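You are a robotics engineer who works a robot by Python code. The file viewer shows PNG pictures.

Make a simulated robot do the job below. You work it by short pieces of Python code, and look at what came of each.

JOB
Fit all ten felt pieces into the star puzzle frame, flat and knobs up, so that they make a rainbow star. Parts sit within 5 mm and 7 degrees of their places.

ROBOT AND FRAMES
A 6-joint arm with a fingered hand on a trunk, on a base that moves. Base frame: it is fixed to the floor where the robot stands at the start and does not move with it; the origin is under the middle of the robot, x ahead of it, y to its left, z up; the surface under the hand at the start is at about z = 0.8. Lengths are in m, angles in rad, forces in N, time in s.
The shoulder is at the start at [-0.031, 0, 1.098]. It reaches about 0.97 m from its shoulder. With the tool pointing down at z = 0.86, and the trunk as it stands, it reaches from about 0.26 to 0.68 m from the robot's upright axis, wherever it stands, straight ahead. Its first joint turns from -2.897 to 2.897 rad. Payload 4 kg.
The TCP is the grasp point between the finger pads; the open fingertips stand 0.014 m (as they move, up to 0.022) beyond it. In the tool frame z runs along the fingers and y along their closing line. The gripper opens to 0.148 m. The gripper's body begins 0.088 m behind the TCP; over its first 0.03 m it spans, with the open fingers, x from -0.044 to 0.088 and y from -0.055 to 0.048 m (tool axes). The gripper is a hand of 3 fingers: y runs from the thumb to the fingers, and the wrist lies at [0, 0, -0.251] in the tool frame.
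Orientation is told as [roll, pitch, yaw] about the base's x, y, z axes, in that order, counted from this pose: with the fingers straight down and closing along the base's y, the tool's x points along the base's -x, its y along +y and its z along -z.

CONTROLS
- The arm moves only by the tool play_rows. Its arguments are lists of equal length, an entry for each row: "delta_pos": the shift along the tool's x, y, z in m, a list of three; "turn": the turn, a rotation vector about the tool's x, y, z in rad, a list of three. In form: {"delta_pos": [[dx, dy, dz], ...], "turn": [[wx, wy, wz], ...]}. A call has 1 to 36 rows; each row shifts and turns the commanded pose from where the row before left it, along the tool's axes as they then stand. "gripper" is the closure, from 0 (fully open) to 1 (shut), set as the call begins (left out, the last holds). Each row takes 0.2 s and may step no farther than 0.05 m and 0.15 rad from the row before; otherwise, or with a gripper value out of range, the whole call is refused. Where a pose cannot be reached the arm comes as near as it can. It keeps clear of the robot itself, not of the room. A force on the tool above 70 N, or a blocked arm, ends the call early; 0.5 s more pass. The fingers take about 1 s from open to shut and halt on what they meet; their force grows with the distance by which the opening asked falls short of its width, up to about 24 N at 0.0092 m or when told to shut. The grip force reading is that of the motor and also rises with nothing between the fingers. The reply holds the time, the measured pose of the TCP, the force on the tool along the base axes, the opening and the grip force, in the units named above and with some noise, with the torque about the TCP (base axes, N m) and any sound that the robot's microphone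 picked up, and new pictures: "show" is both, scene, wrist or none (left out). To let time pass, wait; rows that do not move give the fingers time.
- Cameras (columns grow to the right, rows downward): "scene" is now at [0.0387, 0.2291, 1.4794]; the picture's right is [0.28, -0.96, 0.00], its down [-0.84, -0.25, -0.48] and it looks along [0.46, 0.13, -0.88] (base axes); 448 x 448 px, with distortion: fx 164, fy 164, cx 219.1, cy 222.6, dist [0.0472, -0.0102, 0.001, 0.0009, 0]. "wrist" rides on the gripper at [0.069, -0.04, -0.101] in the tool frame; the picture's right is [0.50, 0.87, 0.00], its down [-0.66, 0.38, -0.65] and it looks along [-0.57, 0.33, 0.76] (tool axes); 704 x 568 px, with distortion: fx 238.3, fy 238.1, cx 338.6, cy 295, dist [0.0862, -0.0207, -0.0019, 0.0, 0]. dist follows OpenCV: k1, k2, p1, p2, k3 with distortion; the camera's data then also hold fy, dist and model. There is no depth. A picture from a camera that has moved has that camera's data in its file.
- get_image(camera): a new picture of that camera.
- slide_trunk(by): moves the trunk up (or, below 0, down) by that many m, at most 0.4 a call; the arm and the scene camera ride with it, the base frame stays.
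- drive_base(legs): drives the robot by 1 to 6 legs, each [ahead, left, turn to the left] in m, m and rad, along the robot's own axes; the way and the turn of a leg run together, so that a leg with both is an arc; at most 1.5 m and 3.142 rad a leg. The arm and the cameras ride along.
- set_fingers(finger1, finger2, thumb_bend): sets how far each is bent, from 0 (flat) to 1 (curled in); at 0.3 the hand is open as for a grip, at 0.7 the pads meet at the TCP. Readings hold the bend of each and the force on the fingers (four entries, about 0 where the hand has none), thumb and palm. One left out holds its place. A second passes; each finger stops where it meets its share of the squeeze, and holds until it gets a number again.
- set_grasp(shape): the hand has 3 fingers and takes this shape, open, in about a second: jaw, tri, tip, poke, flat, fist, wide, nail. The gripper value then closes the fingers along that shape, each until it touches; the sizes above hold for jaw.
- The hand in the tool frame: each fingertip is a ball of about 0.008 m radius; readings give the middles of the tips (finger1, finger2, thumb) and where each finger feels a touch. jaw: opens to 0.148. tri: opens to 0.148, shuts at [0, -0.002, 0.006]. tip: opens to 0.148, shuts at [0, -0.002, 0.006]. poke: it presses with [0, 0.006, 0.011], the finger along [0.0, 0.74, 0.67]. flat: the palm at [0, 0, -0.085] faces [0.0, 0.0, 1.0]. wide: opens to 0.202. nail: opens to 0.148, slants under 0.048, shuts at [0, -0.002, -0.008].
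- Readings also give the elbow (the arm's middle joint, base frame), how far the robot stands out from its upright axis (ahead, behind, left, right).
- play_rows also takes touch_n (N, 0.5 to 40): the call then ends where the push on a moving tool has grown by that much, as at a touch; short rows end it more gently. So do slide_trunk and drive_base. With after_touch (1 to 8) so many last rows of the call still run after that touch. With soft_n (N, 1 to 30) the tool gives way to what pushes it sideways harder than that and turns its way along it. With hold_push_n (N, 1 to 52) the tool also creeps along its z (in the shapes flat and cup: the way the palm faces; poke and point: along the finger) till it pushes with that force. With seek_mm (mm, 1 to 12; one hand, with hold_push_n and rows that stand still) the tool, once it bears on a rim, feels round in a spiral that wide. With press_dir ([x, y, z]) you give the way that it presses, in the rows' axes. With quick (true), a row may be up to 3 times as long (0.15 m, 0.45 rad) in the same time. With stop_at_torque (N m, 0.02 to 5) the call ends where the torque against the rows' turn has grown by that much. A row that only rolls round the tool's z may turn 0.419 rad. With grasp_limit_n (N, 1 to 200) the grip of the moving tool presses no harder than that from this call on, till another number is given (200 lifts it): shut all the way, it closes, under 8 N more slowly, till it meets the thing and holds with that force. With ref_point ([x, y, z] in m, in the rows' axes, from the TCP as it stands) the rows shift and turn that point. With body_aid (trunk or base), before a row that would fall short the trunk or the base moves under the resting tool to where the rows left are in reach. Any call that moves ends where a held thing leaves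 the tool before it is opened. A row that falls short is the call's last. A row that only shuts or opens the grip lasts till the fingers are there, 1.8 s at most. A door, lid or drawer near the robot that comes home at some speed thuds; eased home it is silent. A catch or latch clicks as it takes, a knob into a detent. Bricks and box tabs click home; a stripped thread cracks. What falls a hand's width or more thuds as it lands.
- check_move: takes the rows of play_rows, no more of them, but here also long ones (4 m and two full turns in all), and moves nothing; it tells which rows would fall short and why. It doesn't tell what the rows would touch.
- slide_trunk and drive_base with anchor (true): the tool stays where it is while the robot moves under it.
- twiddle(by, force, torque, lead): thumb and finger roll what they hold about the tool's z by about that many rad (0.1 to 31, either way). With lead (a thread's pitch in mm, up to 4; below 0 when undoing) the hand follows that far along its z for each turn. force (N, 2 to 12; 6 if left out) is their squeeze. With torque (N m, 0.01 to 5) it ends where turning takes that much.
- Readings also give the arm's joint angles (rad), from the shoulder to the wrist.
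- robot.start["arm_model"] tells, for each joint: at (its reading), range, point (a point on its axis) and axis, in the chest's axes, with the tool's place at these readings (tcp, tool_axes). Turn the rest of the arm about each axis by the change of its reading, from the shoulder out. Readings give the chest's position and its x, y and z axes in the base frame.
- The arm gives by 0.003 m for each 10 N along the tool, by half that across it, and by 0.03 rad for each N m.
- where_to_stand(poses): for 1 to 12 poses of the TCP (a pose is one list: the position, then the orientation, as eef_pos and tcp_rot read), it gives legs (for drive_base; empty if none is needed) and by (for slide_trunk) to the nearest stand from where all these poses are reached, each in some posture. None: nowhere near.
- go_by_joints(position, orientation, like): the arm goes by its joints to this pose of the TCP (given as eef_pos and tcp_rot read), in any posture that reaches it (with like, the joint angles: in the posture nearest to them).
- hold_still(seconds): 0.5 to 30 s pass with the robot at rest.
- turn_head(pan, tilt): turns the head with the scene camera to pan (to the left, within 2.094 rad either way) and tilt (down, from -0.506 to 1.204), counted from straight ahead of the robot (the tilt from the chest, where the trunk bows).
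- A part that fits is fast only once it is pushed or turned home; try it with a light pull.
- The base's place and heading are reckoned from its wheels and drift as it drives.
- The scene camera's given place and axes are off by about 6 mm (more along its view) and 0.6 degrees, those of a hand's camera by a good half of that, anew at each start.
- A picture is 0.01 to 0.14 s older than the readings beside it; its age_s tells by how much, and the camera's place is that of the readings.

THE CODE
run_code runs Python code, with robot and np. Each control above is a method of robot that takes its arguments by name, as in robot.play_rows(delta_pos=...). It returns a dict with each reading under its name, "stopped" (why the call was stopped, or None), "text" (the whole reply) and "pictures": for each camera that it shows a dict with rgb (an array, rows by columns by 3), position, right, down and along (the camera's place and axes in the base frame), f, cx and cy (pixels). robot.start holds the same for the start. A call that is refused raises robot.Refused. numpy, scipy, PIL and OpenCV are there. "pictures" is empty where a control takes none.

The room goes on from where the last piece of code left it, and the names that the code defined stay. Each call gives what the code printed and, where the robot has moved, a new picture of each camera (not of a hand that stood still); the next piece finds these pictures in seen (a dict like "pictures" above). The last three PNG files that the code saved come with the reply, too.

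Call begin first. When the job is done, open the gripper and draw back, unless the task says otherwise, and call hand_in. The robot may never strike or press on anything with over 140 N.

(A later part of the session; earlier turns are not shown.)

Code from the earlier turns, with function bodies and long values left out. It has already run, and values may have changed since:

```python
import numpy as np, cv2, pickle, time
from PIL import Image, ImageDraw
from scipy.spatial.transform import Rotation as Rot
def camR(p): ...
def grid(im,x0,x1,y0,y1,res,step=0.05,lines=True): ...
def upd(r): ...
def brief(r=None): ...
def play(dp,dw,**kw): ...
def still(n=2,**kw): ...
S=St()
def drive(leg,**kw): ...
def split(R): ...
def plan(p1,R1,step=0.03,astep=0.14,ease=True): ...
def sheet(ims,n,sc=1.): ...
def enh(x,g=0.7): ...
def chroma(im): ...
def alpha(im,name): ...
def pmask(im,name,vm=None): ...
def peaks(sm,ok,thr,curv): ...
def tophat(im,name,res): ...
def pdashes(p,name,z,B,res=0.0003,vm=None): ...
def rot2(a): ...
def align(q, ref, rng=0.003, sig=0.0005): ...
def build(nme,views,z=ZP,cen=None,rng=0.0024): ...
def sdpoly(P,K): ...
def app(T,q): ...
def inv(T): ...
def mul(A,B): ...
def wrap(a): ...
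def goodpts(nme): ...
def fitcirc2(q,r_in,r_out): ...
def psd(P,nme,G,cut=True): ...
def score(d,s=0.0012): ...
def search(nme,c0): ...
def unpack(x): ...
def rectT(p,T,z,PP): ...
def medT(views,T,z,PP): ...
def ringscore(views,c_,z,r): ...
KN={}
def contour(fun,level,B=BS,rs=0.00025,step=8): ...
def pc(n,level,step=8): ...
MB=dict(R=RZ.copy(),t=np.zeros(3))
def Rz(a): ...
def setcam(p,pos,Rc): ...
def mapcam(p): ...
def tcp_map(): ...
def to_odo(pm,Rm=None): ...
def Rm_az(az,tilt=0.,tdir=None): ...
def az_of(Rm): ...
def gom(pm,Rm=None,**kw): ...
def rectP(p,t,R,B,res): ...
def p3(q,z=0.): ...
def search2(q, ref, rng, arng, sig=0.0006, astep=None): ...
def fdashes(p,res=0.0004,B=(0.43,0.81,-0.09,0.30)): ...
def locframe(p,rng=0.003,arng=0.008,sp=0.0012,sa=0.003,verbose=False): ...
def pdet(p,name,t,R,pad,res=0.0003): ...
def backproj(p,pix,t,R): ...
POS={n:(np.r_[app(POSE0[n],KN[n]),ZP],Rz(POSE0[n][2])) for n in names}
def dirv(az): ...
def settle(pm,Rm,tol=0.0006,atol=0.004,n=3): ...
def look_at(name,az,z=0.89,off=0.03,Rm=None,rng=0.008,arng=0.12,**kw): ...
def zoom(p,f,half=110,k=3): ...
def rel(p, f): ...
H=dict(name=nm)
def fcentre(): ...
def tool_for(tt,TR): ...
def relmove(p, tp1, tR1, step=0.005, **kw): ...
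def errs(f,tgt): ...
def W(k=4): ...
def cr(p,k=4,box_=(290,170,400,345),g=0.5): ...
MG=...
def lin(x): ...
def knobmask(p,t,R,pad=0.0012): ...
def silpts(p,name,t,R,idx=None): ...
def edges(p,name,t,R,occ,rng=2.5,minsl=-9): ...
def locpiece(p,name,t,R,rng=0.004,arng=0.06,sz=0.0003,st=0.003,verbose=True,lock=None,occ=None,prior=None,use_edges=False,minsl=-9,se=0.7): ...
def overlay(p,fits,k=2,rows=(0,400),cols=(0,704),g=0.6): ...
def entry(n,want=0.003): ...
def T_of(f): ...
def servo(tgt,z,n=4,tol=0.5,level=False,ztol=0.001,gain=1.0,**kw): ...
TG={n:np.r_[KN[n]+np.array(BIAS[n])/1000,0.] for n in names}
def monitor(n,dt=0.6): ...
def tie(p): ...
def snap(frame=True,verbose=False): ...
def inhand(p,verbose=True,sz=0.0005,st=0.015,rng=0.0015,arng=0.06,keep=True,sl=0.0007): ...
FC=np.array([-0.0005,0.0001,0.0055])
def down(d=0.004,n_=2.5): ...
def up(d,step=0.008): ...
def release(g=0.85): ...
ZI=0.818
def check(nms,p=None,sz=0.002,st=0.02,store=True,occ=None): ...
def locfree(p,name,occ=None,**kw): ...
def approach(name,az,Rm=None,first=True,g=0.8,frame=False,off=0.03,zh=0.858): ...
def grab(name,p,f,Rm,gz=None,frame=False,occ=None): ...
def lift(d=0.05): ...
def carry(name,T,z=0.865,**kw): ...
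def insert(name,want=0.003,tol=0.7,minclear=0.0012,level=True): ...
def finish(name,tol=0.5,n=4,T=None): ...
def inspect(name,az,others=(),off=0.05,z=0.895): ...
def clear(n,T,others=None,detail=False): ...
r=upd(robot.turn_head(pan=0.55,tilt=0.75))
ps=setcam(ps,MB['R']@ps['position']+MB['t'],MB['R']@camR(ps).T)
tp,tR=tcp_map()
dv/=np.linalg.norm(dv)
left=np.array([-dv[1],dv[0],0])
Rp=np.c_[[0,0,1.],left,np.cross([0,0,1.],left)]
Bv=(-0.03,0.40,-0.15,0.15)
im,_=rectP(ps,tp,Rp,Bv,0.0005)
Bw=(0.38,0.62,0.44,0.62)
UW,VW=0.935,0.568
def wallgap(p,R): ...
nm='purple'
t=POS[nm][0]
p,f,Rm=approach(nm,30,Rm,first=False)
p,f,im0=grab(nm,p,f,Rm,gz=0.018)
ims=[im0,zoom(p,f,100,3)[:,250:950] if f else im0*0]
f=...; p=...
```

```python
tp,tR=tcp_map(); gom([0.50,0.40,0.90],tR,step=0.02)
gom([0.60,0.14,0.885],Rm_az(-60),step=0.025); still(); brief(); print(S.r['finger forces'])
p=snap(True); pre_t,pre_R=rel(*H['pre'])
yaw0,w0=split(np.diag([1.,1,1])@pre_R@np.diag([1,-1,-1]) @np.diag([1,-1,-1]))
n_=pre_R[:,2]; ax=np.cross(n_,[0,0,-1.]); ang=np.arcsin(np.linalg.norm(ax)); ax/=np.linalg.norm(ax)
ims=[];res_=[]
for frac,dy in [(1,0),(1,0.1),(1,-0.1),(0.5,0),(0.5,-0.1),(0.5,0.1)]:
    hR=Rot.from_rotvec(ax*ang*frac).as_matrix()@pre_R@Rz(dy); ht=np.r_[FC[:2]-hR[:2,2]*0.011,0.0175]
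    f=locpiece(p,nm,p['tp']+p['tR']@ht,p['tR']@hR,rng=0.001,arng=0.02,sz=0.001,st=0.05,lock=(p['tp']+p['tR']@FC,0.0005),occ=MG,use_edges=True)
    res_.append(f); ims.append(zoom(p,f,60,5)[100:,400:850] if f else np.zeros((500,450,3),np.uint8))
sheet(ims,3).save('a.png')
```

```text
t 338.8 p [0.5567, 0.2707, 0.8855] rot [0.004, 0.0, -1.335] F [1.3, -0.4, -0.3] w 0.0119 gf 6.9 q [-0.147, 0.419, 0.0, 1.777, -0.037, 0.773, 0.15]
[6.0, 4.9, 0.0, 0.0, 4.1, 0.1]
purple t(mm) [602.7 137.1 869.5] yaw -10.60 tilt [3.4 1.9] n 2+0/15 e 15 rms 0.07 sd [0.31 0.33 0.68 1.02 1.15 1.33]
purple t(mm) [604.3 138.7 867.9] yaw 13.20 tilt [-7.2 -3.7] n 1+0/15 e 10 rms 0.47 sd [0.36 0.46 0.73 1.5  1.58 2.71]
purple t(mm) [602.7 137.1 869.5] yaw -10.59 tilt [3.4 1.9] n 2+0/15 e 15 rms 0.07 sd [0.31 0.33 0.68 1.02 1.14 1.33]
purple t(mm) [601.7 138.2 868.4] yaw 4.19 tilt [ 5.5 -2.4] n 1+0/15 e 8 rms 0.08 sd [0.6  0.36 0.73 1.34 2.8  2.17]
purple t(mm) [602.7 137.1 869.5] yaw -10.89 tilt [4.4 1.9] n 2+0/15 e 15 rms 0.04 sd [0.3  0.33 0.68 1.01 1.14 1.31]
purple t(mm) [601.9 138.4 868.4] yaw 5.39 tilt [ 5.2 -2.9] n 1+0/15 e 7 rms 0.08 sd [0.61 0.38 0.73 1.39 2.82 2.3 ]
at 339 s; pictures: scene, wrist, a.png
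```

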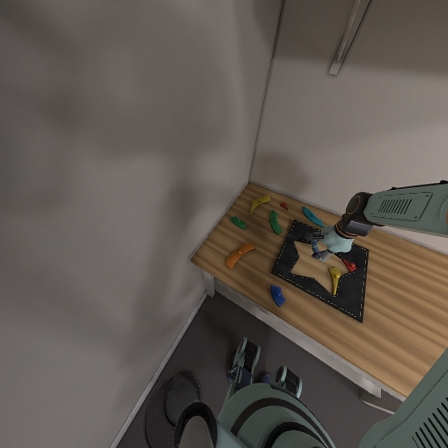

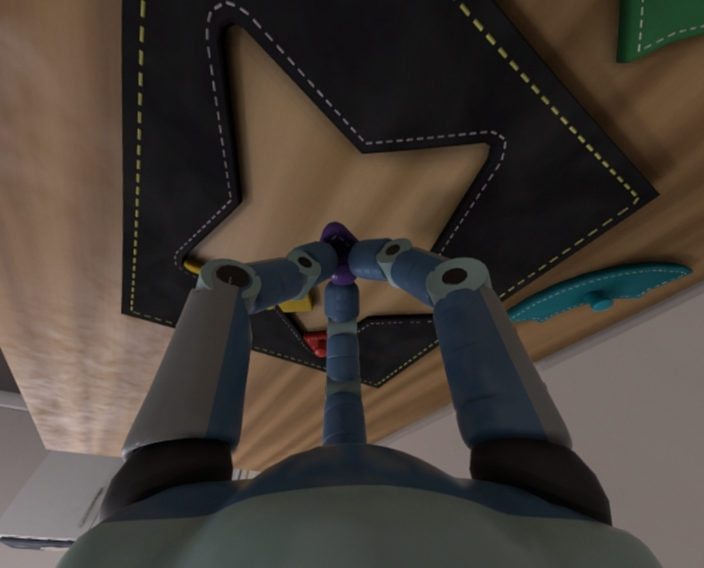

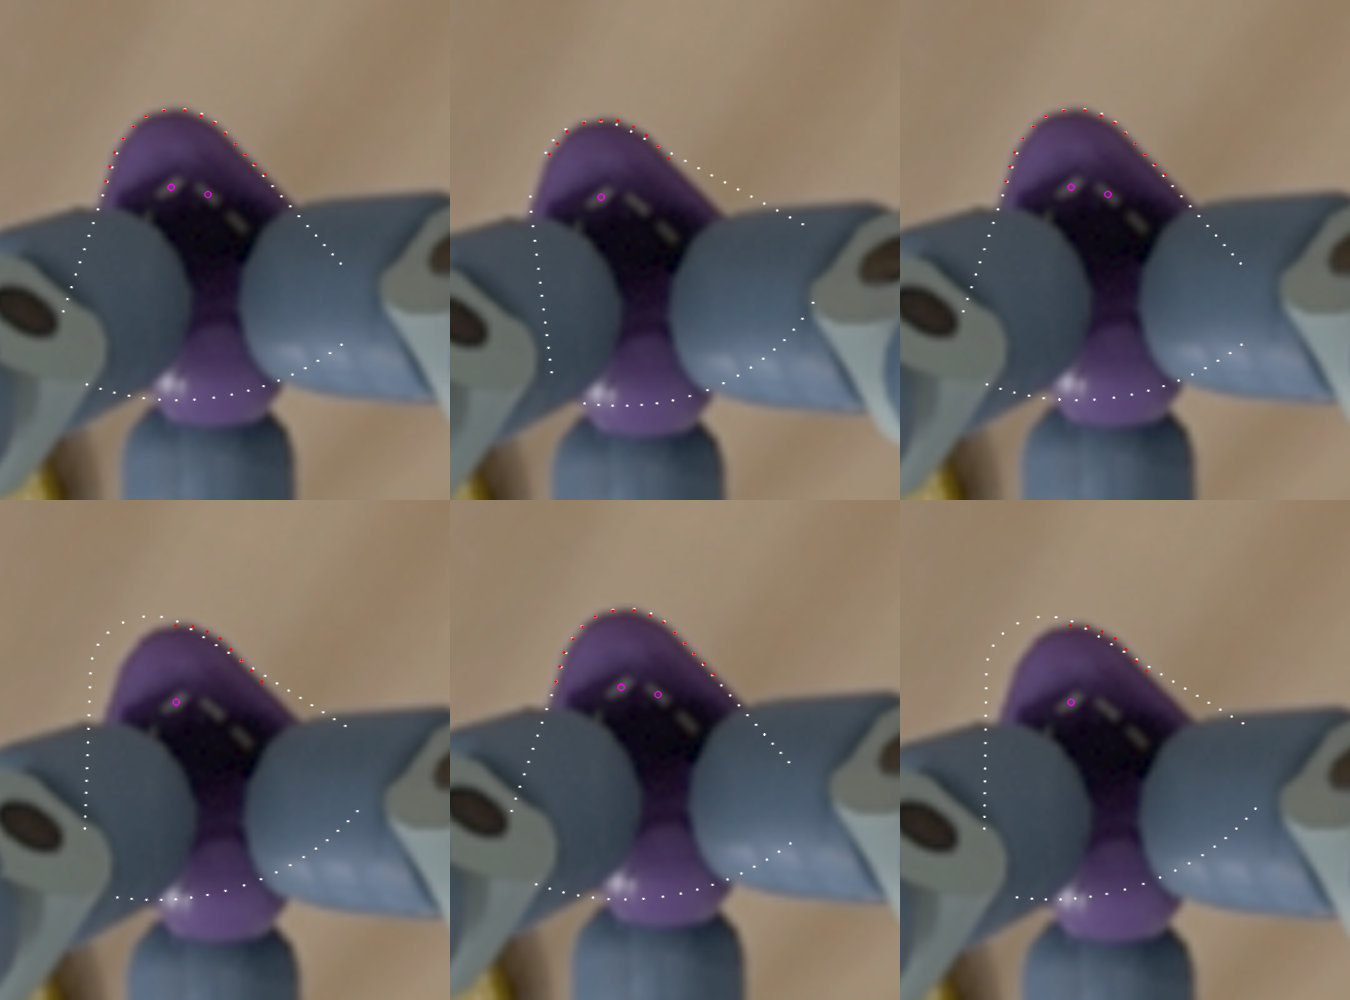

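```python
f=res_[0]; H['t'],H['R']=rel(p,f); H['z0']=H['t'][2]; H['n0']=H['R'][:,2].copy(); print(H['t'],np.degrees(H['n0'][:2]))
E=entry(nm,0.005)
tp1,tR1=tool_for(np.r_[E[:2],0.85],Rz(E[2])); gom(tp1,tR1,step=0.015); still()
p,f=servo(E,ZI+0.014,n=2,tol=1.0,step=0.005,touch_n=3)
if f is not None and clear(nm,T_of(f)).min()>0.003:
    p,f=servo(E,ZI+0.002,n=1,tol=1.0,step=0.002,touch_n=2.5); down(0.005); p,f=servo(E,ZI,n=0)
Image.fromarray(zoom(p,f)).save('a.png')
```

```text
[-0.00107579 -0.0003209   0.01665287] [1.81736227 3.59265318]
entry purple [ 7.  -5.8 -0. ] {'frame': 5.5}
0 d [-0.64  0.31] yaw 0.65 worst 1.0 bot [839.4 839.7] tilt [ 0.3 -0.4] n 2 15 137 hand [-0.6 -0.3 16.6] {'frame': 4.9} F [-0.12, -0.05, -0.34]
1 d [-0.11  0.25] yaw 1.51 worst 0.84 bot [822.3 822.5] tilt [-0.1 -0.2] n 2 16 130 hand [-0.4 -0.1 16.6] {'frame': 4.9} F [-0.02, -0.16, -0.32]
0 d [-0.1   0.24] yaw 1.48 worst 0.82 bot [822.4 822.5] tilt [-0.1 -0.2] n 2 16 125 hand [-0.4 -0.1 16.6] {'frame': 4.9} F [-0.02, -0.16, -0.32]
1 d [ 0.53 -1.02] yaw -1.48 worst 1.78 bot [809.3 809.7] tilt [-0.5  0.4] n 2 9 116 hand [-0.9 -0.3 16.6] {'frame': 5.2} F [-0.15, -0.31, 0.09]
STOPPED: stopped in row 5: the force on the tool changed by as much as was asked; the commanded pose now lies on the row's line, as far along as the tool got
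mean F [-0.21, 0.37, 0.57] [-0.01, 0.0, -0.02]
0 d [ 0.75 -0.95] yaw 0.19 worst 1.46 bot [806.7 807.4] tilt [-0.9  0.7] n 2 8 115 hand [-0.9 -0.  16.8] {'frame': 5.8} F [-0.21, 0.37, 0.57]
at 347 s; pictures: scene, wrist, a.png
```

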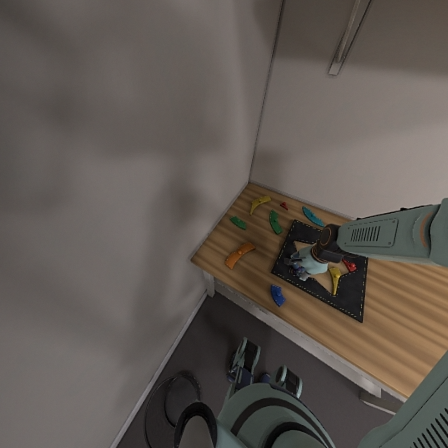

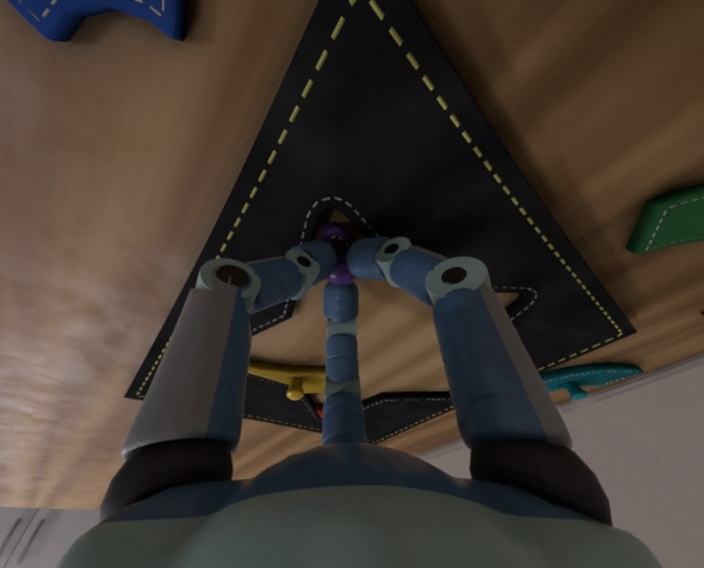

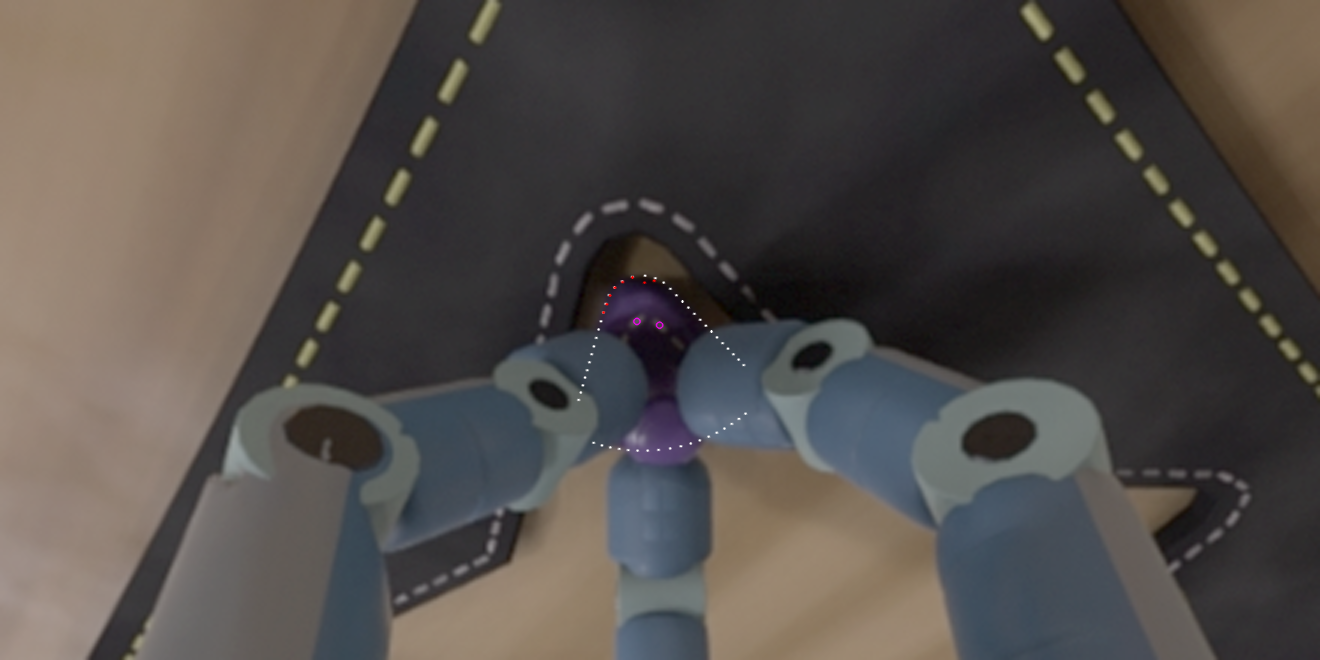

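```python
H['z0']=0.016
p,f=servo(TG[nm],ZI+0.0006,n=1,tol=0.6,step=0.0015,touch_n=2.5)
Image.fromarray(zoom(p,f)).save('a.png') if f else None
down(0.002)
release(); inspect(nm,-50,['yellow2']);
```

```text
0 d [ 7.59 -6.41] yaw 0.58 worst 10.3 bot [807.3 807.9] tilt [-1.   0.5] n 2 8 115 hand [-0.5 -0.2 16.2] {'frame': 5.7} F [-0.21, 0.37, 0.57]
no piece fix
mean F [2.03, -2.38, 1.9] [0.0, -0.04, 0.01]
open 0.0224 [0.0, 0.0, 0.0, 0.1, 0.0, 0.0]
purple   off nominal [-0.4  0.3] yaw -1.47 z 817.5 tilt [-0.2  0.6] n 14/15 rms 0.35
yellow2 not seen well
{'frame': 0.8}
at 357 s; pictures: scene, wrist, b.png
```

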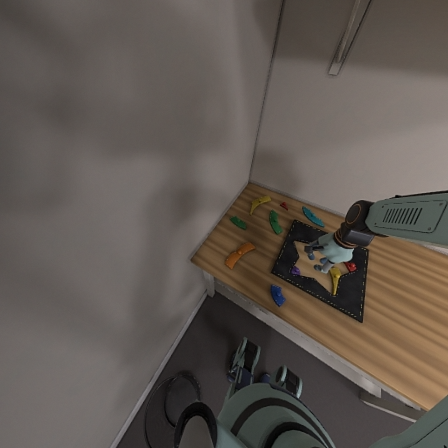

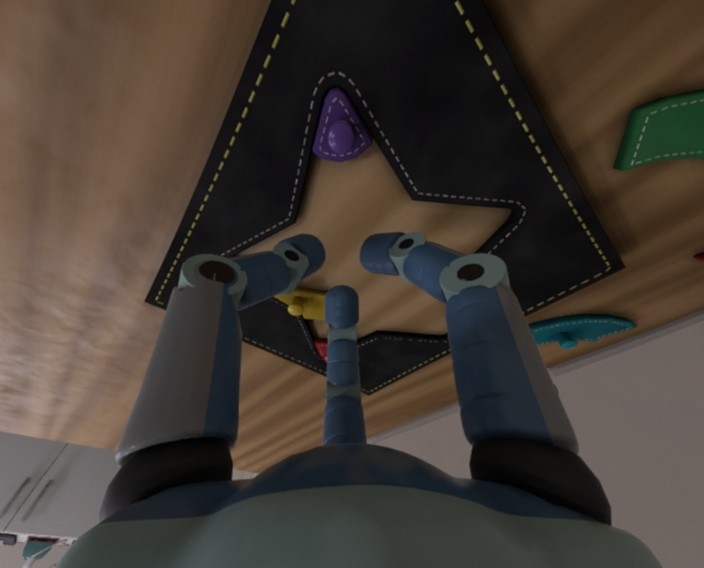

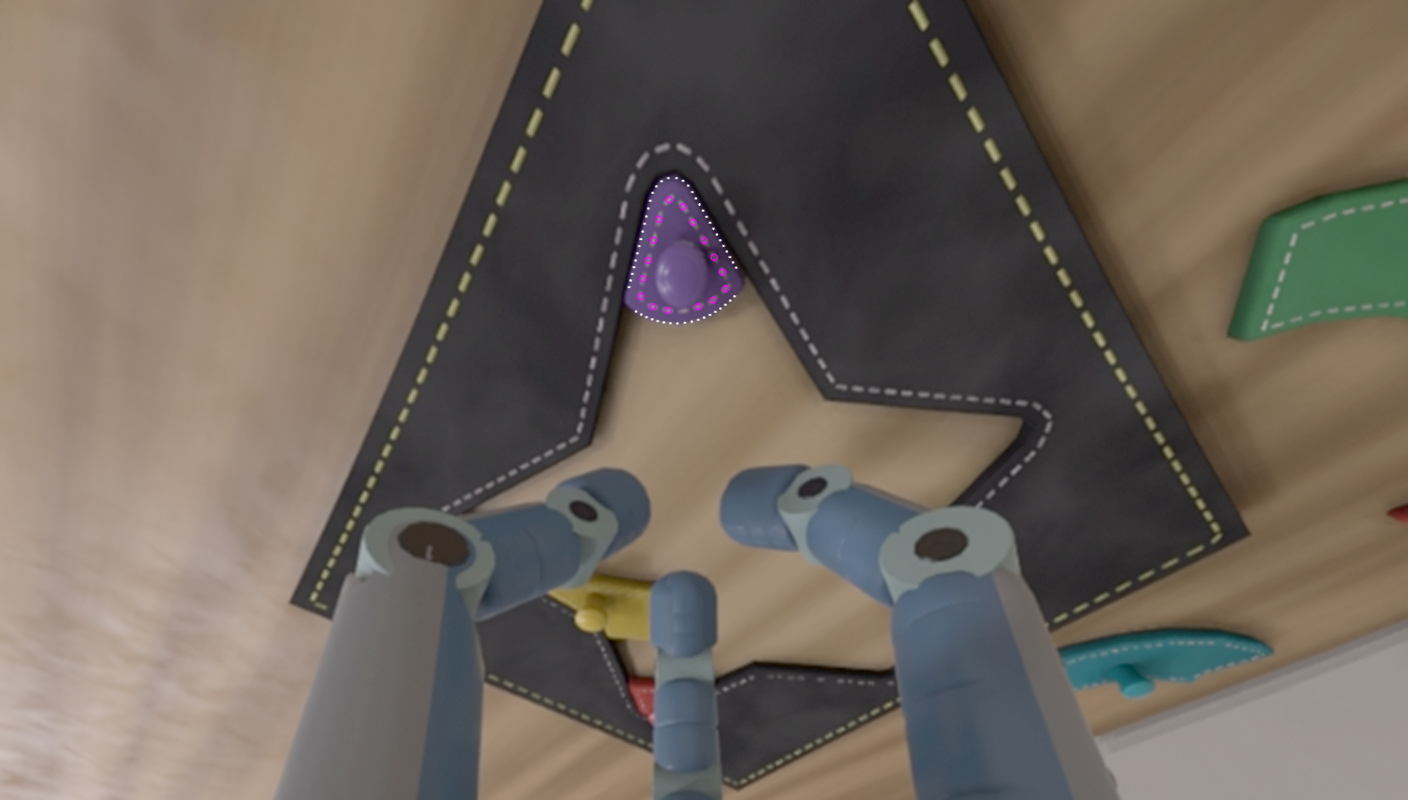

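```python
def inhand_multi(p,st=0.01,dys=(0,0.05,-0.05,0.1,-0.1,0.16,-0.16)):
    t0,R0_=H['t'].copy(),H['R'].copy(); best=None
    for dy in dys:
        H['t'],H['R']=t0,R0_@Rz(dy); f=inhand(p,verbose=False,st=st,arng=0.03,keep=False)
        if f is not None:
            f['score']=f['n']*(1-f['rms'])+0.3*f['ne']
            if best is None or f['score']>best['score']+0.01: best=f
    H['t'],H['R']=(best['ht'],best['hR']) if best else (t0,R0_)
    return inhand(p,st=st)
def pick(name,az,Rm=None,**kw):
    p,f,Rm=approach(name,az,Rm,**kw)
    p,f,im0=grab(name,p,f,Rm)
    if S.r['grip_width']<0.008 or min(S.r['finger forces'][k] for k in (0,1,4))<1.5: Image.fromarray(im0).save('a.png'); raise RuntimeError('bad grip')
    up(0.01,0.004); up(0.04,0.012); still(); p=snap(False); f=inhand_multi(p,0.015); print('held',S.r['grip_width'],S.r['finger forces'])
    Image.fromarray(np.hstack([im0,zoom(p,f,100,3)[:,250:950]])).save('a.png'); return p,f
p=snap(True,True)
nm='blue'; gom([0.50,0.17,0.90],Rm_az(-20),gripper=0.8)
p,f=pick(nm,19)
```

```text
frame n 174 rms 0.31 dpos [-0.6 -1.  -0.6] drot [-0.1 -1.8  0.6]
blue t(mm) [407.9 208.3 811.3] yaw 171.30 tilt [0.1 0. ] n 34+0/34 e 0 rms 0.21 sd [0.06 0.04 0.29 0.26 0.26 0.09]
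blue t(mm) [407.1 208.1 811.2] yaw 171.33 tilt [ 0.  -0.1] n 27+0/34 e 0 rms 0.20 sd [0.14 0.06 0.33 0.25 0.24 0.11]
blue t(mm) [408.4 208.9 810. ] yaw 171.37 tilt [-0.3 -0.1] n 17+0/34 e 47 rms 0.20 sd [0.13 0.06 0.25 0.23 0.22 0.1 ]
   to go [ 1.  -1.1 -0.1]
blue t(mm) [407.2 207.9 810.9] yaw 171.24 tilt [-0.3 -0.2] n 18+0/34 e 48 rms 0.30 sd [0.13 0.06 0.25 0.23 0.23 0.1 ]
   to go [-0.4  0.  -0.2]
grip 0.012 [5.9, 6.0, 0.0, 0.0, 5.6, 0.0] [-0.15, 0.04, 0.06]
blue t(mm) [406.8 206.4 811. ] yaw 175.54 tilt [-0.1  0.2] n 12+0/34 e 40 rms 0.21 sd [0.13 0.07 0.27 0.3  0.32 0.16]
   in hand [-0.1 -1.5 16.8] normal [0.5 0.3] yaw -6.60
   turned by the grip 4.3
blue t(mm) [404.1 206.8 860.2] yaw 175.09 tilt [ 0.4 -0. ] n 12+0/34 e 40 rms 0.20 sd [0.13 0.06 0.27 0.39 0.41 0.14]
   in hand [ 0.1 -1.7 16.4] normal [0.1 0.2] yaw -6.03
held 0.012 [5.5, 5.9, 0.1, 0.0, 6.1, 0.0]
at 372 s; pictures: scene, wrist, a.png
```

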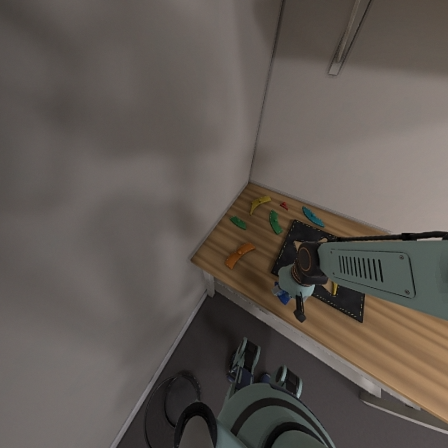

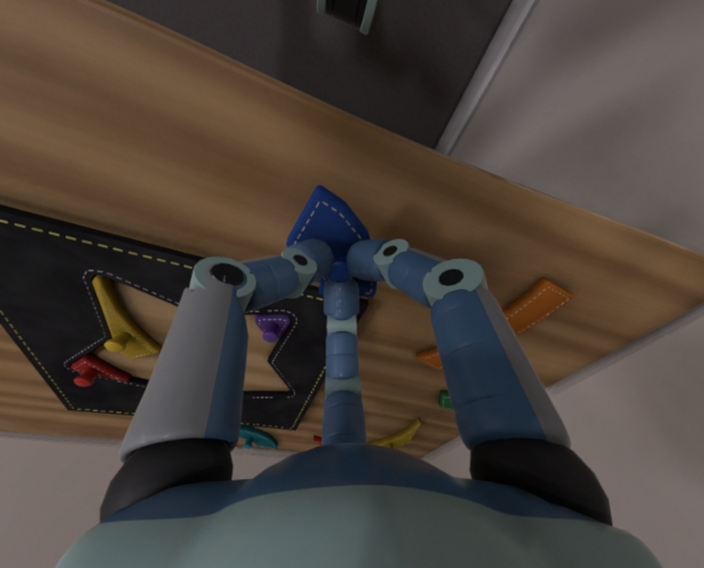

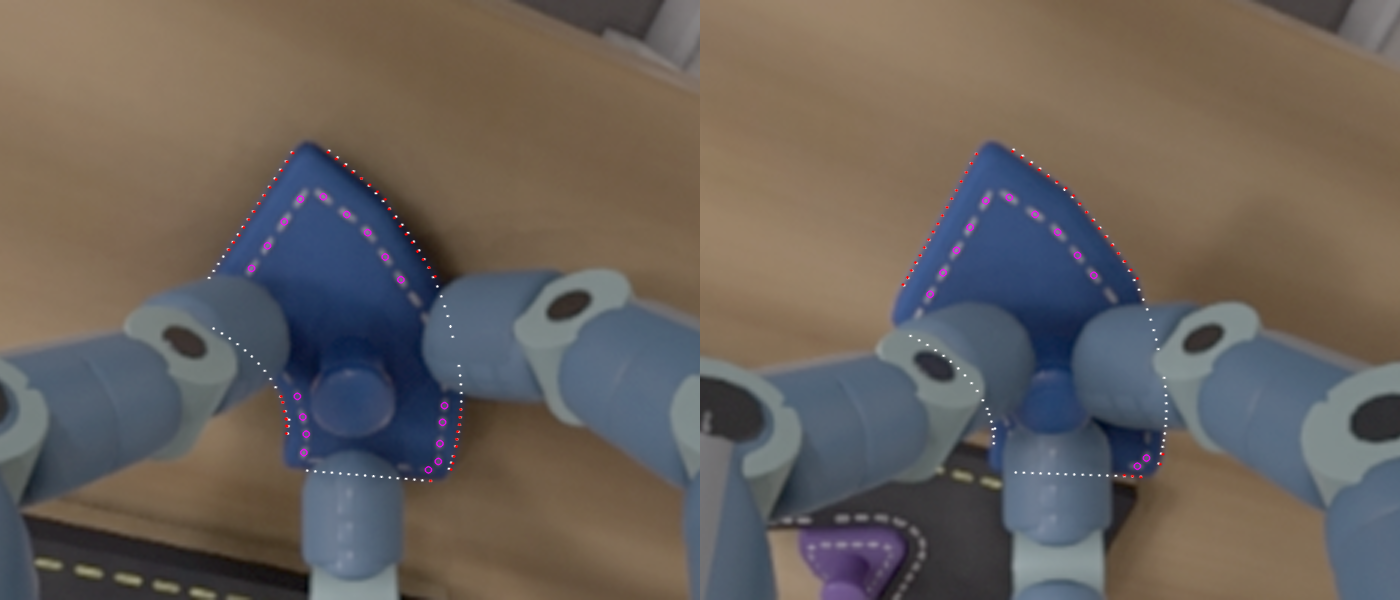

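```python
_inhand=inhand
def inhand(p,**kw):
    kw.setdefault('sl',0.0008 if H['name'] in('purple','red1','red2') else 0.003); return _inhand(p,**kw)
TG['blue']=np.r_[KN['blue']+np.array([-0.55,0.45])/1000,0.]; print(clear('blue',TG['blue'],detail=True))
p,f=insert(nm)
Image.fromarray(zoom(p,f)).save('a.png')
```

```text
{'frame': 1.0, 'purple': 0.3}
entry blue [ 3.9 -3.2 -0. ] {'frame': 3.5, 'purple': 4.2}
t 378.3 p [0.5063, 0.2715, 0.8815] rot [0.003, 0.002, -3.017] F [-0.4, 0.3, -0.4] w 0.0117 gf 6.7 q [-0.188, 0.34, 0.0, 1.943, -0.052, 0.688, 1.89]
0 d [ 0.53 -0.67] yaw 0.52 worst 1.1 bot [854.4 855.2] tilt [0.7 0.1] n 11 30 103 hand [-0.2 -1.9 17. ] {'frame': 3.7, 'purple': 4.5} F [0.16, -0.2, -0.29]
1 d [ 0.86 -0.06] yaw 0.19 worst 0.87 bot [835.9 836.4] tilt [ 0.5 -0. ] n 11 35 92 hand [-0.1 -1.9 16.8] {'frame': 3.4, 'purple': 4.9} F [-0.39, 0.37, 0.04]
0 d [ 0.86 -0.06] yaw 0.19 worst 0.88 bot [835.8 836.3] tilt [ 0.5 -0. ] n 11 34 93 hand [-0.1 -1.9 16.9] {'frame': 3.4, 'purple': 4.9} F [-0.39, 0.37, 0.04]
1 d [-0.45  0.5 ] yaw 1.07 worst 1.45 bot [821.1 823.7] tilt [1.5 1.3] n 12 38 85 hand [ 0.  -1.9 16.5] {'frame': 2.6, 'purple': 3.2} F [0.26, -0.03, -0.16]
2 d [0.5  0.04] yaw 0.15 worst 0.68 bot [821.9 823.2] tilt [-0.6 -0.9] n 12 35 85 hand [-0.1 -1.8 16.7] {'frame': 3.4, 'purple': 4.7} F [0.08, -0.18, 0.05]
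0 d [0.5  0.05] yaw 0.14 worst 0.65 bot [822.  823.2] tilt [-0.4 -0.8] n 12 36 85 hand [-0.1 -1.9 16.6] {'frame': 3.4, 'purple': 4.7} F [0.08, -0.18, 0.05]
1 d [ 0.44 -0.04] yaw -0.15 worst 0.6 bot [809.1 809.7] tilt [-0.4 -0.3] n 12 37 80 hand [-0.1 -1.7 16.7] {'frame': 3.5, 'purple': 4.6} F [0.33, -0.27, -0.17]
at 385 s; pictures: scene, wrist, a.png
```

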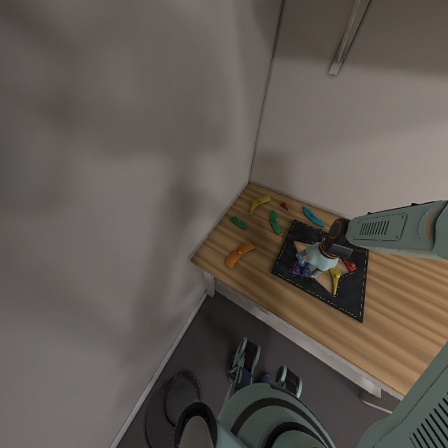

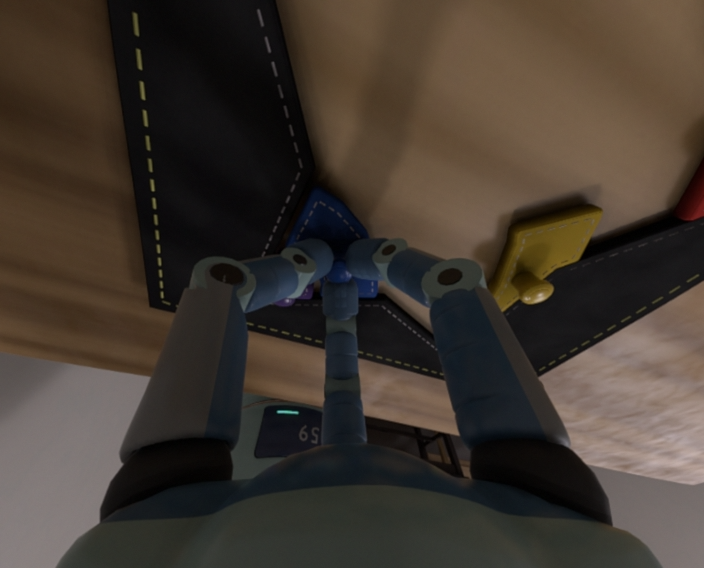

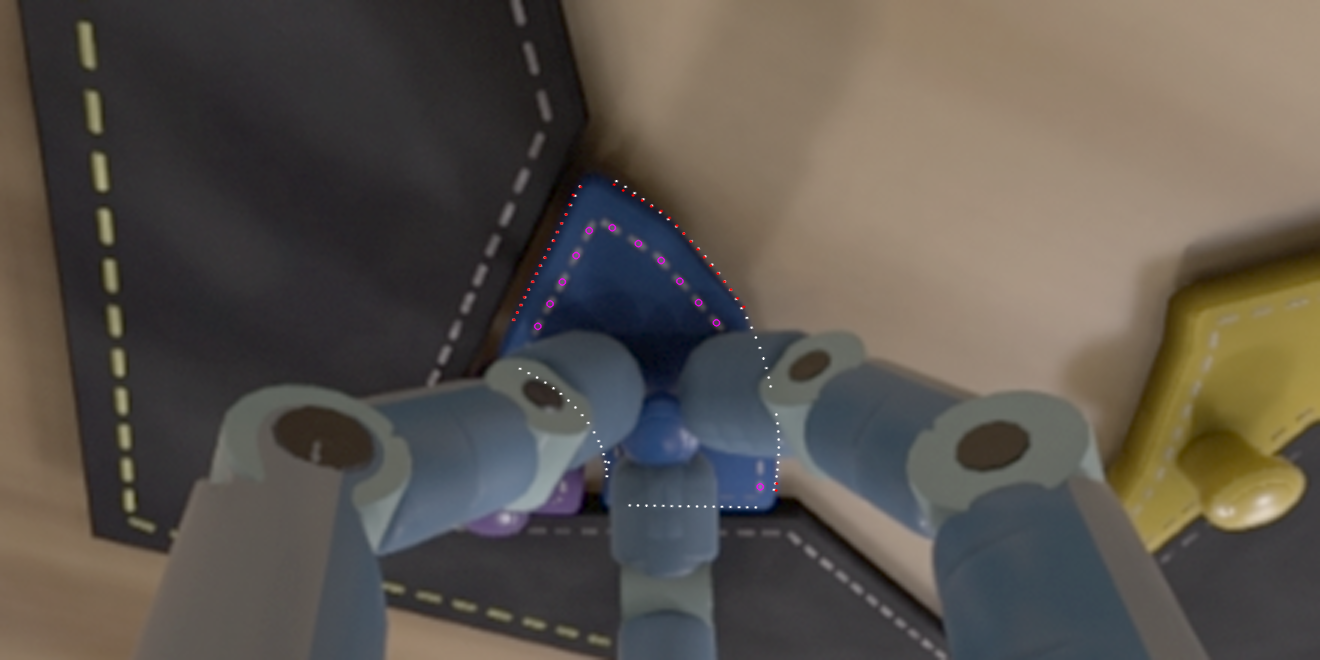

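```python
def fin(name,az,others=(),T=None,tol=0.5):
    T=TG[name] if T is None else T
    p,f=finish(name,tol=tol,T=T)
    if f is not None: Image.fromarray(zoom(p,f)).save('a.png')
    if f is not None and errs(f,T)['worst']<1.8 and f['t'][2]<ZI+0.0017:
        release(); return inspect(name,az,others)
    print('still holding')
fin(nm,-130,['purple','yellow2']);
```

```text
0 d [ 4.3  -3.23] yaw -0.18 worst 5.53 bot [809.1 809.7] tilt [-0.4 -0.2] n 12 37 80 hand [-0.1 -1.7 16.7] {'frame': 3.5, 'purple': 4.6} F [0.33, -0.27, -0.17]
1 d [-0.39 -0.76] yaw -0.25 worst 0.9 bot [808.2 808.5] tilt [-0.2 -0.1] n 11 38 79 hand [-0.3 -1.6 16.8] {'frame': 0.3, 'purple': 0.1} F [0.44, 0.36, 0.38]
2 d [-0.05  0.33] yaw -0.42 worst 0.65 bot [808.3 809. ] tilt [-0.2 -0.5] n 12 39 80 hand [-0.2 -1.6 16.5] {'frame': 0.7, 'purple': 0.2} F [0.12, -1.17, 0.27]
3 d [ 0.6  -0.33] yaw 0.9 worst 1.27 bot [808.3 809. ] tilt [-0.2 -0.5] n 12 36 87 hand [-0.2 -1.8 16.5] {'frame': 0.9, 'purple': 0.4} F [0.11, -0.04, 0.09]
4 d [-0.71  0.03] yaw 0.24 worst 0.78 bot [808.3 809.1] tilt [-0.4 -0.5] n 12 39 83 hand [-0.2 -1.8 16.4] {'frame': 0.3, 'purple': -0.5} F [0.13, 0.0, 0.14]
STOPPED: stopped in row 4: the force on the tool changed by as much as was asked; the commanded pose now lies on the row's line, as far along as the tool got
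mean F [0.41, 0.18, 1.7] [0.0, -0.02, 0.02]
0 d [-0.55  0.12] yaw -0.04 worst 0.68 bot [807.6 808.2] tilt [0.5 0. ] n 12 39 81 hand [-0.3 -1.7 16.4] {'frame': 0.5, 'purple': -0.2} F [0.41, 0.18, 1.7]
open 0.0225 [0.0, 0.0, 0.1, 0.0, 0.0, 0.0]
blue     off nominal [-0.8  0.6] yaw -0.02 z 818.7 tilt [1.1 0.2] n 34/34 rms 0.18
purple   off nominal [-0.7  0.4] yaw -1.46 z 818.2 tilt [ 0.  -0.2] n 13/15 rms 0.35
yellow2  off nominal [ 0.4 -1.1] yaw -0.09 z 817.5 tilt [-0.7  0.4] n 16/38 rms 0.35
{'frame': 0.9, 'purple': 0.4}
at 399 s; pictures: scene, wrist, a.png, b.png
```

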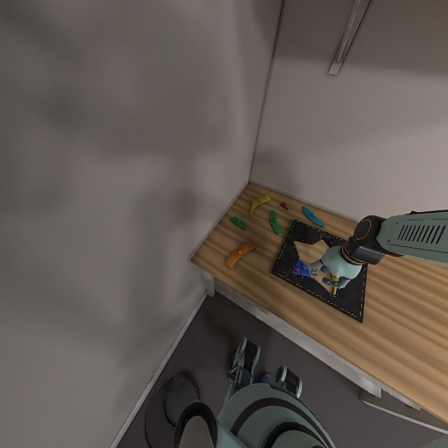

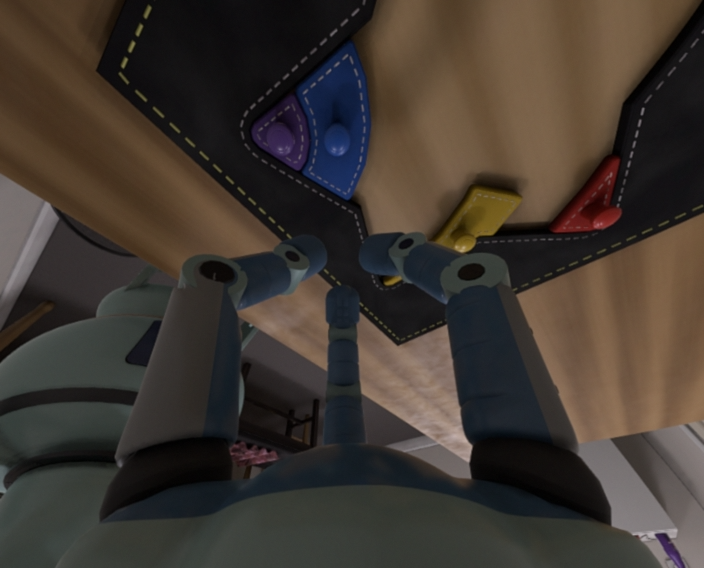

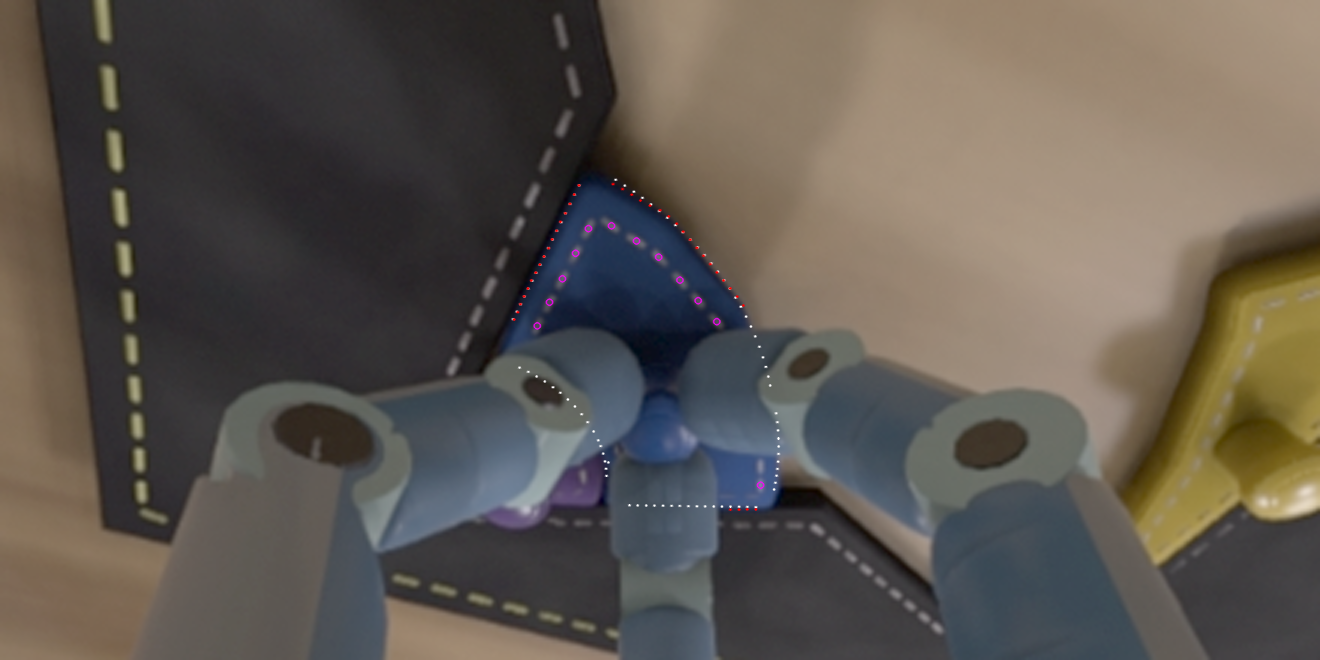

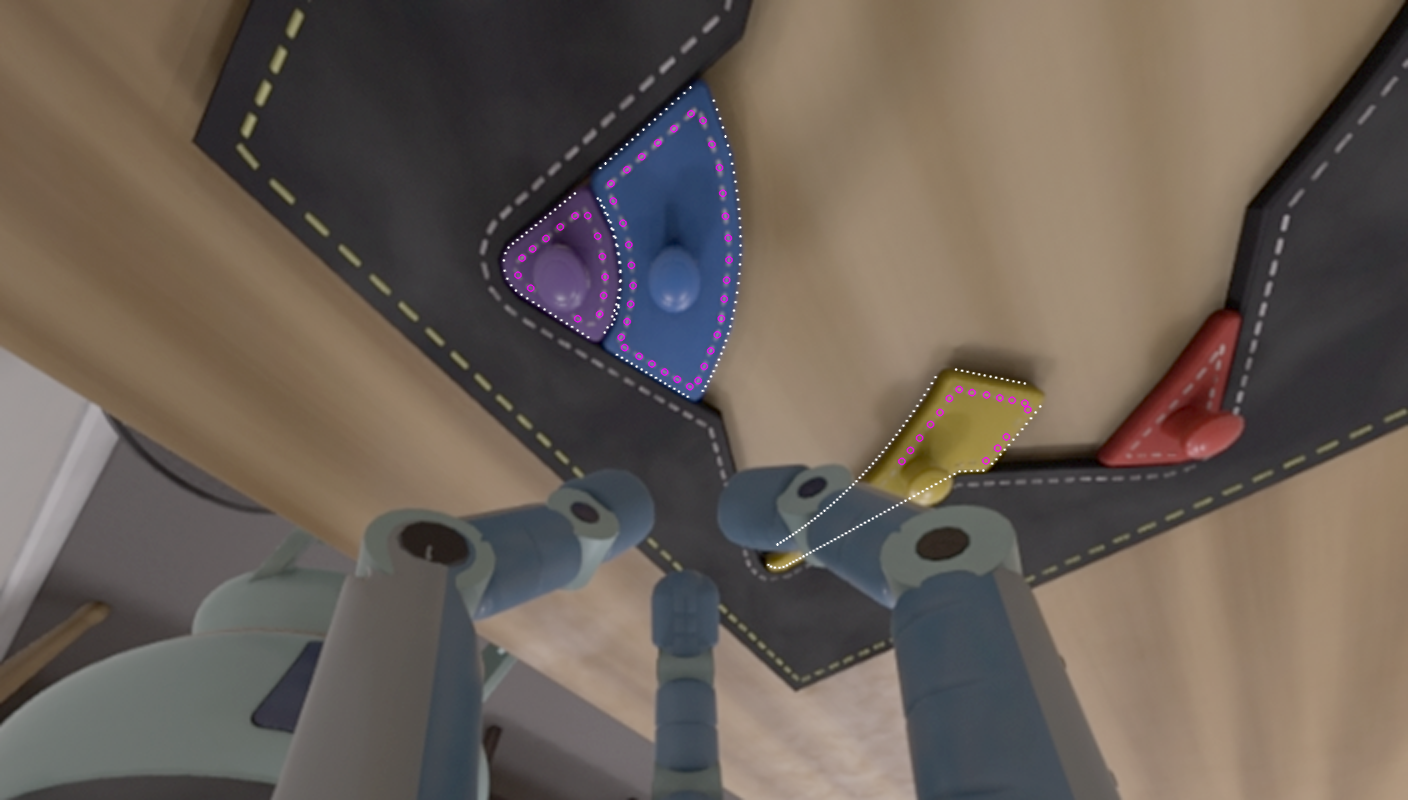

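```python
gom([0.58,0.06,0.95],Rm_az(-20),gripper=0.8)
r=upd(robot.slide_trunk(by=0.09,anchor=True)); print(r['trunk travel left (down, up)'],r['stands out'])
r=drive([0.03,0.0,0.0]); r=drive([0.0,0.07,0.0]); upd(robot.turn_head(pan=0.2,tilt=1.0))
def reloc():
    Rs=[];ts=[]
    for az,dd in [(-20,0.0),(30,0.02),(-70,-0.02)]:
        gom([0.62+dd,0.11,0.95],Rm_az(az)); still(); p=mapcam(W()); q,info=locframe(p,rng=0.014,arng=0.025,verbose=True)
        c_=np.array([0.62,0.11,0.82]); Rs.append(Rot.from_matrix(info['R']).as_rotvec()); ts.append(info['R']@c_+info['t']-c_)
    w=np.mean(Rs,0); w[:2]=0; Rd=Rot.from_rotvec(w).as_matrix(); d=np.mean(ts,0); print('shift',np.array(ts).round(4),w)
    MB['R']=Rd@MB['R']; MB['t']=Rd@(MB['t']-c_)+c_+d
    b_=S.r['robot x, y, heading']; print('base in map',(MB['R']@[b_[0],b_[1],0]+MB['t']).round(3))
reloc()
for n in ('red1','yellow1','teal'):
    for tilt in (0,4,8):
        t=POS[n][0]; Rm=Rm_az(0,tilt,20); dp,dw,_=plan(*to_odo(t-Rm[:,2]*0.0168,Rm),step=0.05,astep=0.15); print(n,tilt,robot.check_move(delta_pos=dp,turn=dw)['text'][:130].replace('\n',' '))
```

```text
[-0.309, 0.008] [0.511, 0.26, 0.387, 0.26]
[0.03, 0.0, 0.0] dt 1.4 base [0.1417, 0.1081, 0.219] uv [0.162 0.074] tcp [0.5801, 0.1968, 0.9493] [0.511, 0.26, 0.387, 0.26]
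[0.0, 0.07, 0.0] dt 1.7 base [0.126, 0.1705, 0.222] uv [0.161 0.138] tcp [0.5654, 0.2636, 0.9499] [0.512, 0.26, 0.388, 0.26]
frame n 161 rms 0.32 dpos [ 1.  -0.5 -0.2] drot [-0.3 -0.3 -2.3]
frame n 156 rms 0.29 dpos [ 0.4  0.1 -0.6] drot [-0.5 -0.5 -0.2]
frame n 167 rms 0.31 dpos [ 1.5  0.6 -0.4] drot [-0.9 -2.9 -0.3]
shift [[ 0.001  -0.0007 -0.0001]
 [ 0.0005 -0.0001 -0.0006]
 [ 0.0021  0.0004 -0.0002]] [ 0.          0.         -0.00094704]
base in map [ 0.162  0.138 -0.   ]
red1 0 would fall short: row 11 (row 11: the arm is stretched; short by 0.006 m and 0.017 rad; no clear posture reaches the last pose fro
red1 4 every row is in reach fingertips at the last pose, as now bent (base frame): [[0.738, 0.527, 0.821], [0.774, 0.516, 0.822], [0.746
red1 8 every row is in reach fingertips at the last pose, as now bent (base frame): [[0.738, 0.527, 0.821], [0.774, 0.516, 0.823], [0.746
yellow1 0 every row is in reach fingertips at the last pose, as now bent (base frame): [[0.669, 0.63, 0.822], [0.705, 0.619, 0.82], [0.677, 
yellow1 4 every row is in reach fingertips at the last pose, as now bent (base frame): [[0.668, 0.629, 0.821], [0.704, 0.618, 0.822], [0.676
yellow1 8 every row is in reach fingertips at the last pose, as now bent (base frame): [[0.667, 0.629, 0.821], [0.703, 0.618, 0.823], [0.676
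teal 0 every row is in reach fingertips at the last pose, as now bent (base frame): [[0.769, 0.387, 0.821], [0.806, 0.376, 0.82], [0.778,
teal 4 every row is in reach fingertips at the last pose, as now bent (base frame): [[0.769, 0.387, 0.821], [0.805, 0.376, 0.822], [0.777
teal 8 every row is in reach fingertips at the last pose, as now bent (base frame): [[0.768, 0.386, 0.821], [0.804, 0.375, 0.823], [0.777
at 416 s; pictures: scene, wrist
```

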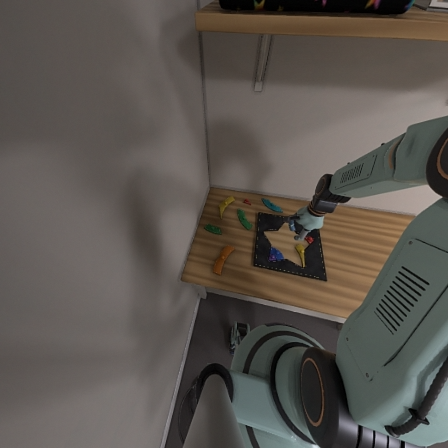

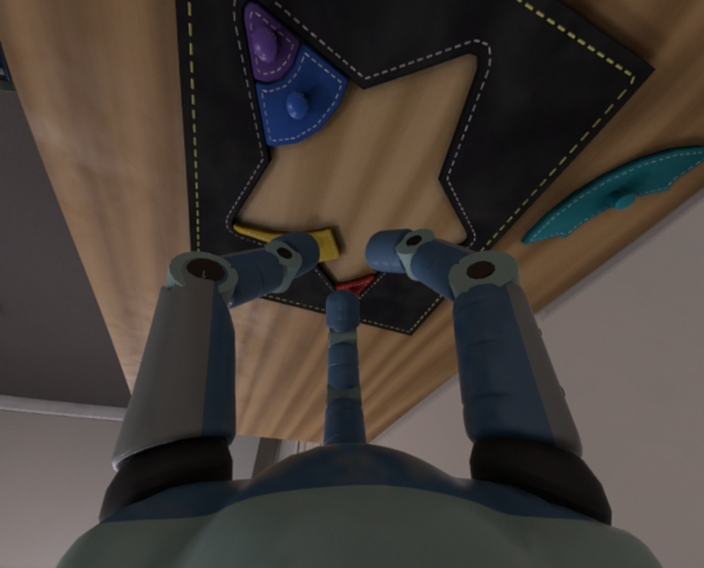

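```python
nm='red1'; Rm=Rm_az(58,4,15); t=POS[nm][0]
gom([0.74,0.26,0.91],Rm_az(58))
gom(t-Rm[:,2]*0.08,Rm,step=0.015); brief()
p,f=pick(nm,58,Rm,first=False); brief()
```

```text
t 422.7 p [0.7491, 0.5102, 0.8895] rot [-0.013, -0.069, 0.719] F [-0.2, 0.2, 0.4] w 0.0297 gf 0.0 q [-0.274, 1.175, 0.0, 0.721, -0.023, 1.094, -1.791]
red1 t(mm) [851.2 329.9 811.5] yaw 8.92 tilt [ 0. -0.] n 10+0/18 e 0 rms 0.19 sd [0.26 0.38 0.86 0.28 0.28 0.45]
red1 t(mm) [852.4 329.6 809.6] yaw 8.71 tilt [-0.  -0.2] n 11+0/18 e 41 rms 0.27 sd [0.22 0.29 0.56 0.27 0.26 0.26]
   to go [ 1.4  0.9 -3.1]
red1 t(mm) [852.  331.  809.7] yaw 8.61 tilt [-0.  -0.2] n 10+0/18 e 40 rms 0.22 sd [0.22 0.29 0.55 0.26 0.27 0.26]
   to go [-0.5  0.5  0.8]
red1 t(mm) [852.6 329.5 809.2] yaw 8.80 tilt [-0.1 -0.2] n 9+0/18 e 39 rms 0.19 sd [0.23 0.3  0.6  0.27 0.27 0.3 ]
   to go [-0.3 -0.5 -0.1]
grip 0.0126 [3.9, 3.9, 0.1, 0.0, 3.7, 0.0] [0.16, -0.25, 0.11]
red1 t(mm) [852.7 330.6 809. ] yaw 11.22 tilt [-0.4 -0.2] n 4+0/18 e 32 rms 0.19 sd [0.21 0.22 0.44 0.42 0.41 0.47]
   in hand [ 0.2  1.1 17. ] normal [-3.4 -1.4] yaw -163.03
   turned by the grip 2.4
red1 t(mm) [851.5 331.  860.4] yaw 11.03 tilt [-0.4  0.5] n 4+0/18 e 31 rms 0.15 sd [0.21 0.23 0.44 0.69 0.62 0.5 ]
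   in hand [ 0.5  0.8 16.7] normal [-3.7 -0.7] yaw -162.76
held 0.0126 [4.1, 3.9, 0.0, 0.0, 3.7, 0.0]
t 434.1 p [0.7524, 0.5138, 0.8778] rot [-0.024, -0.065, 0.719] F [0.2, 0.5, 0.1] w 0.0126 gf 4.8 q [-0.279, 1.223, 0.0, 0.656, -0.033, 1.112, -1.784]
at 434 s; pictures: scene, wrist, a.png
```

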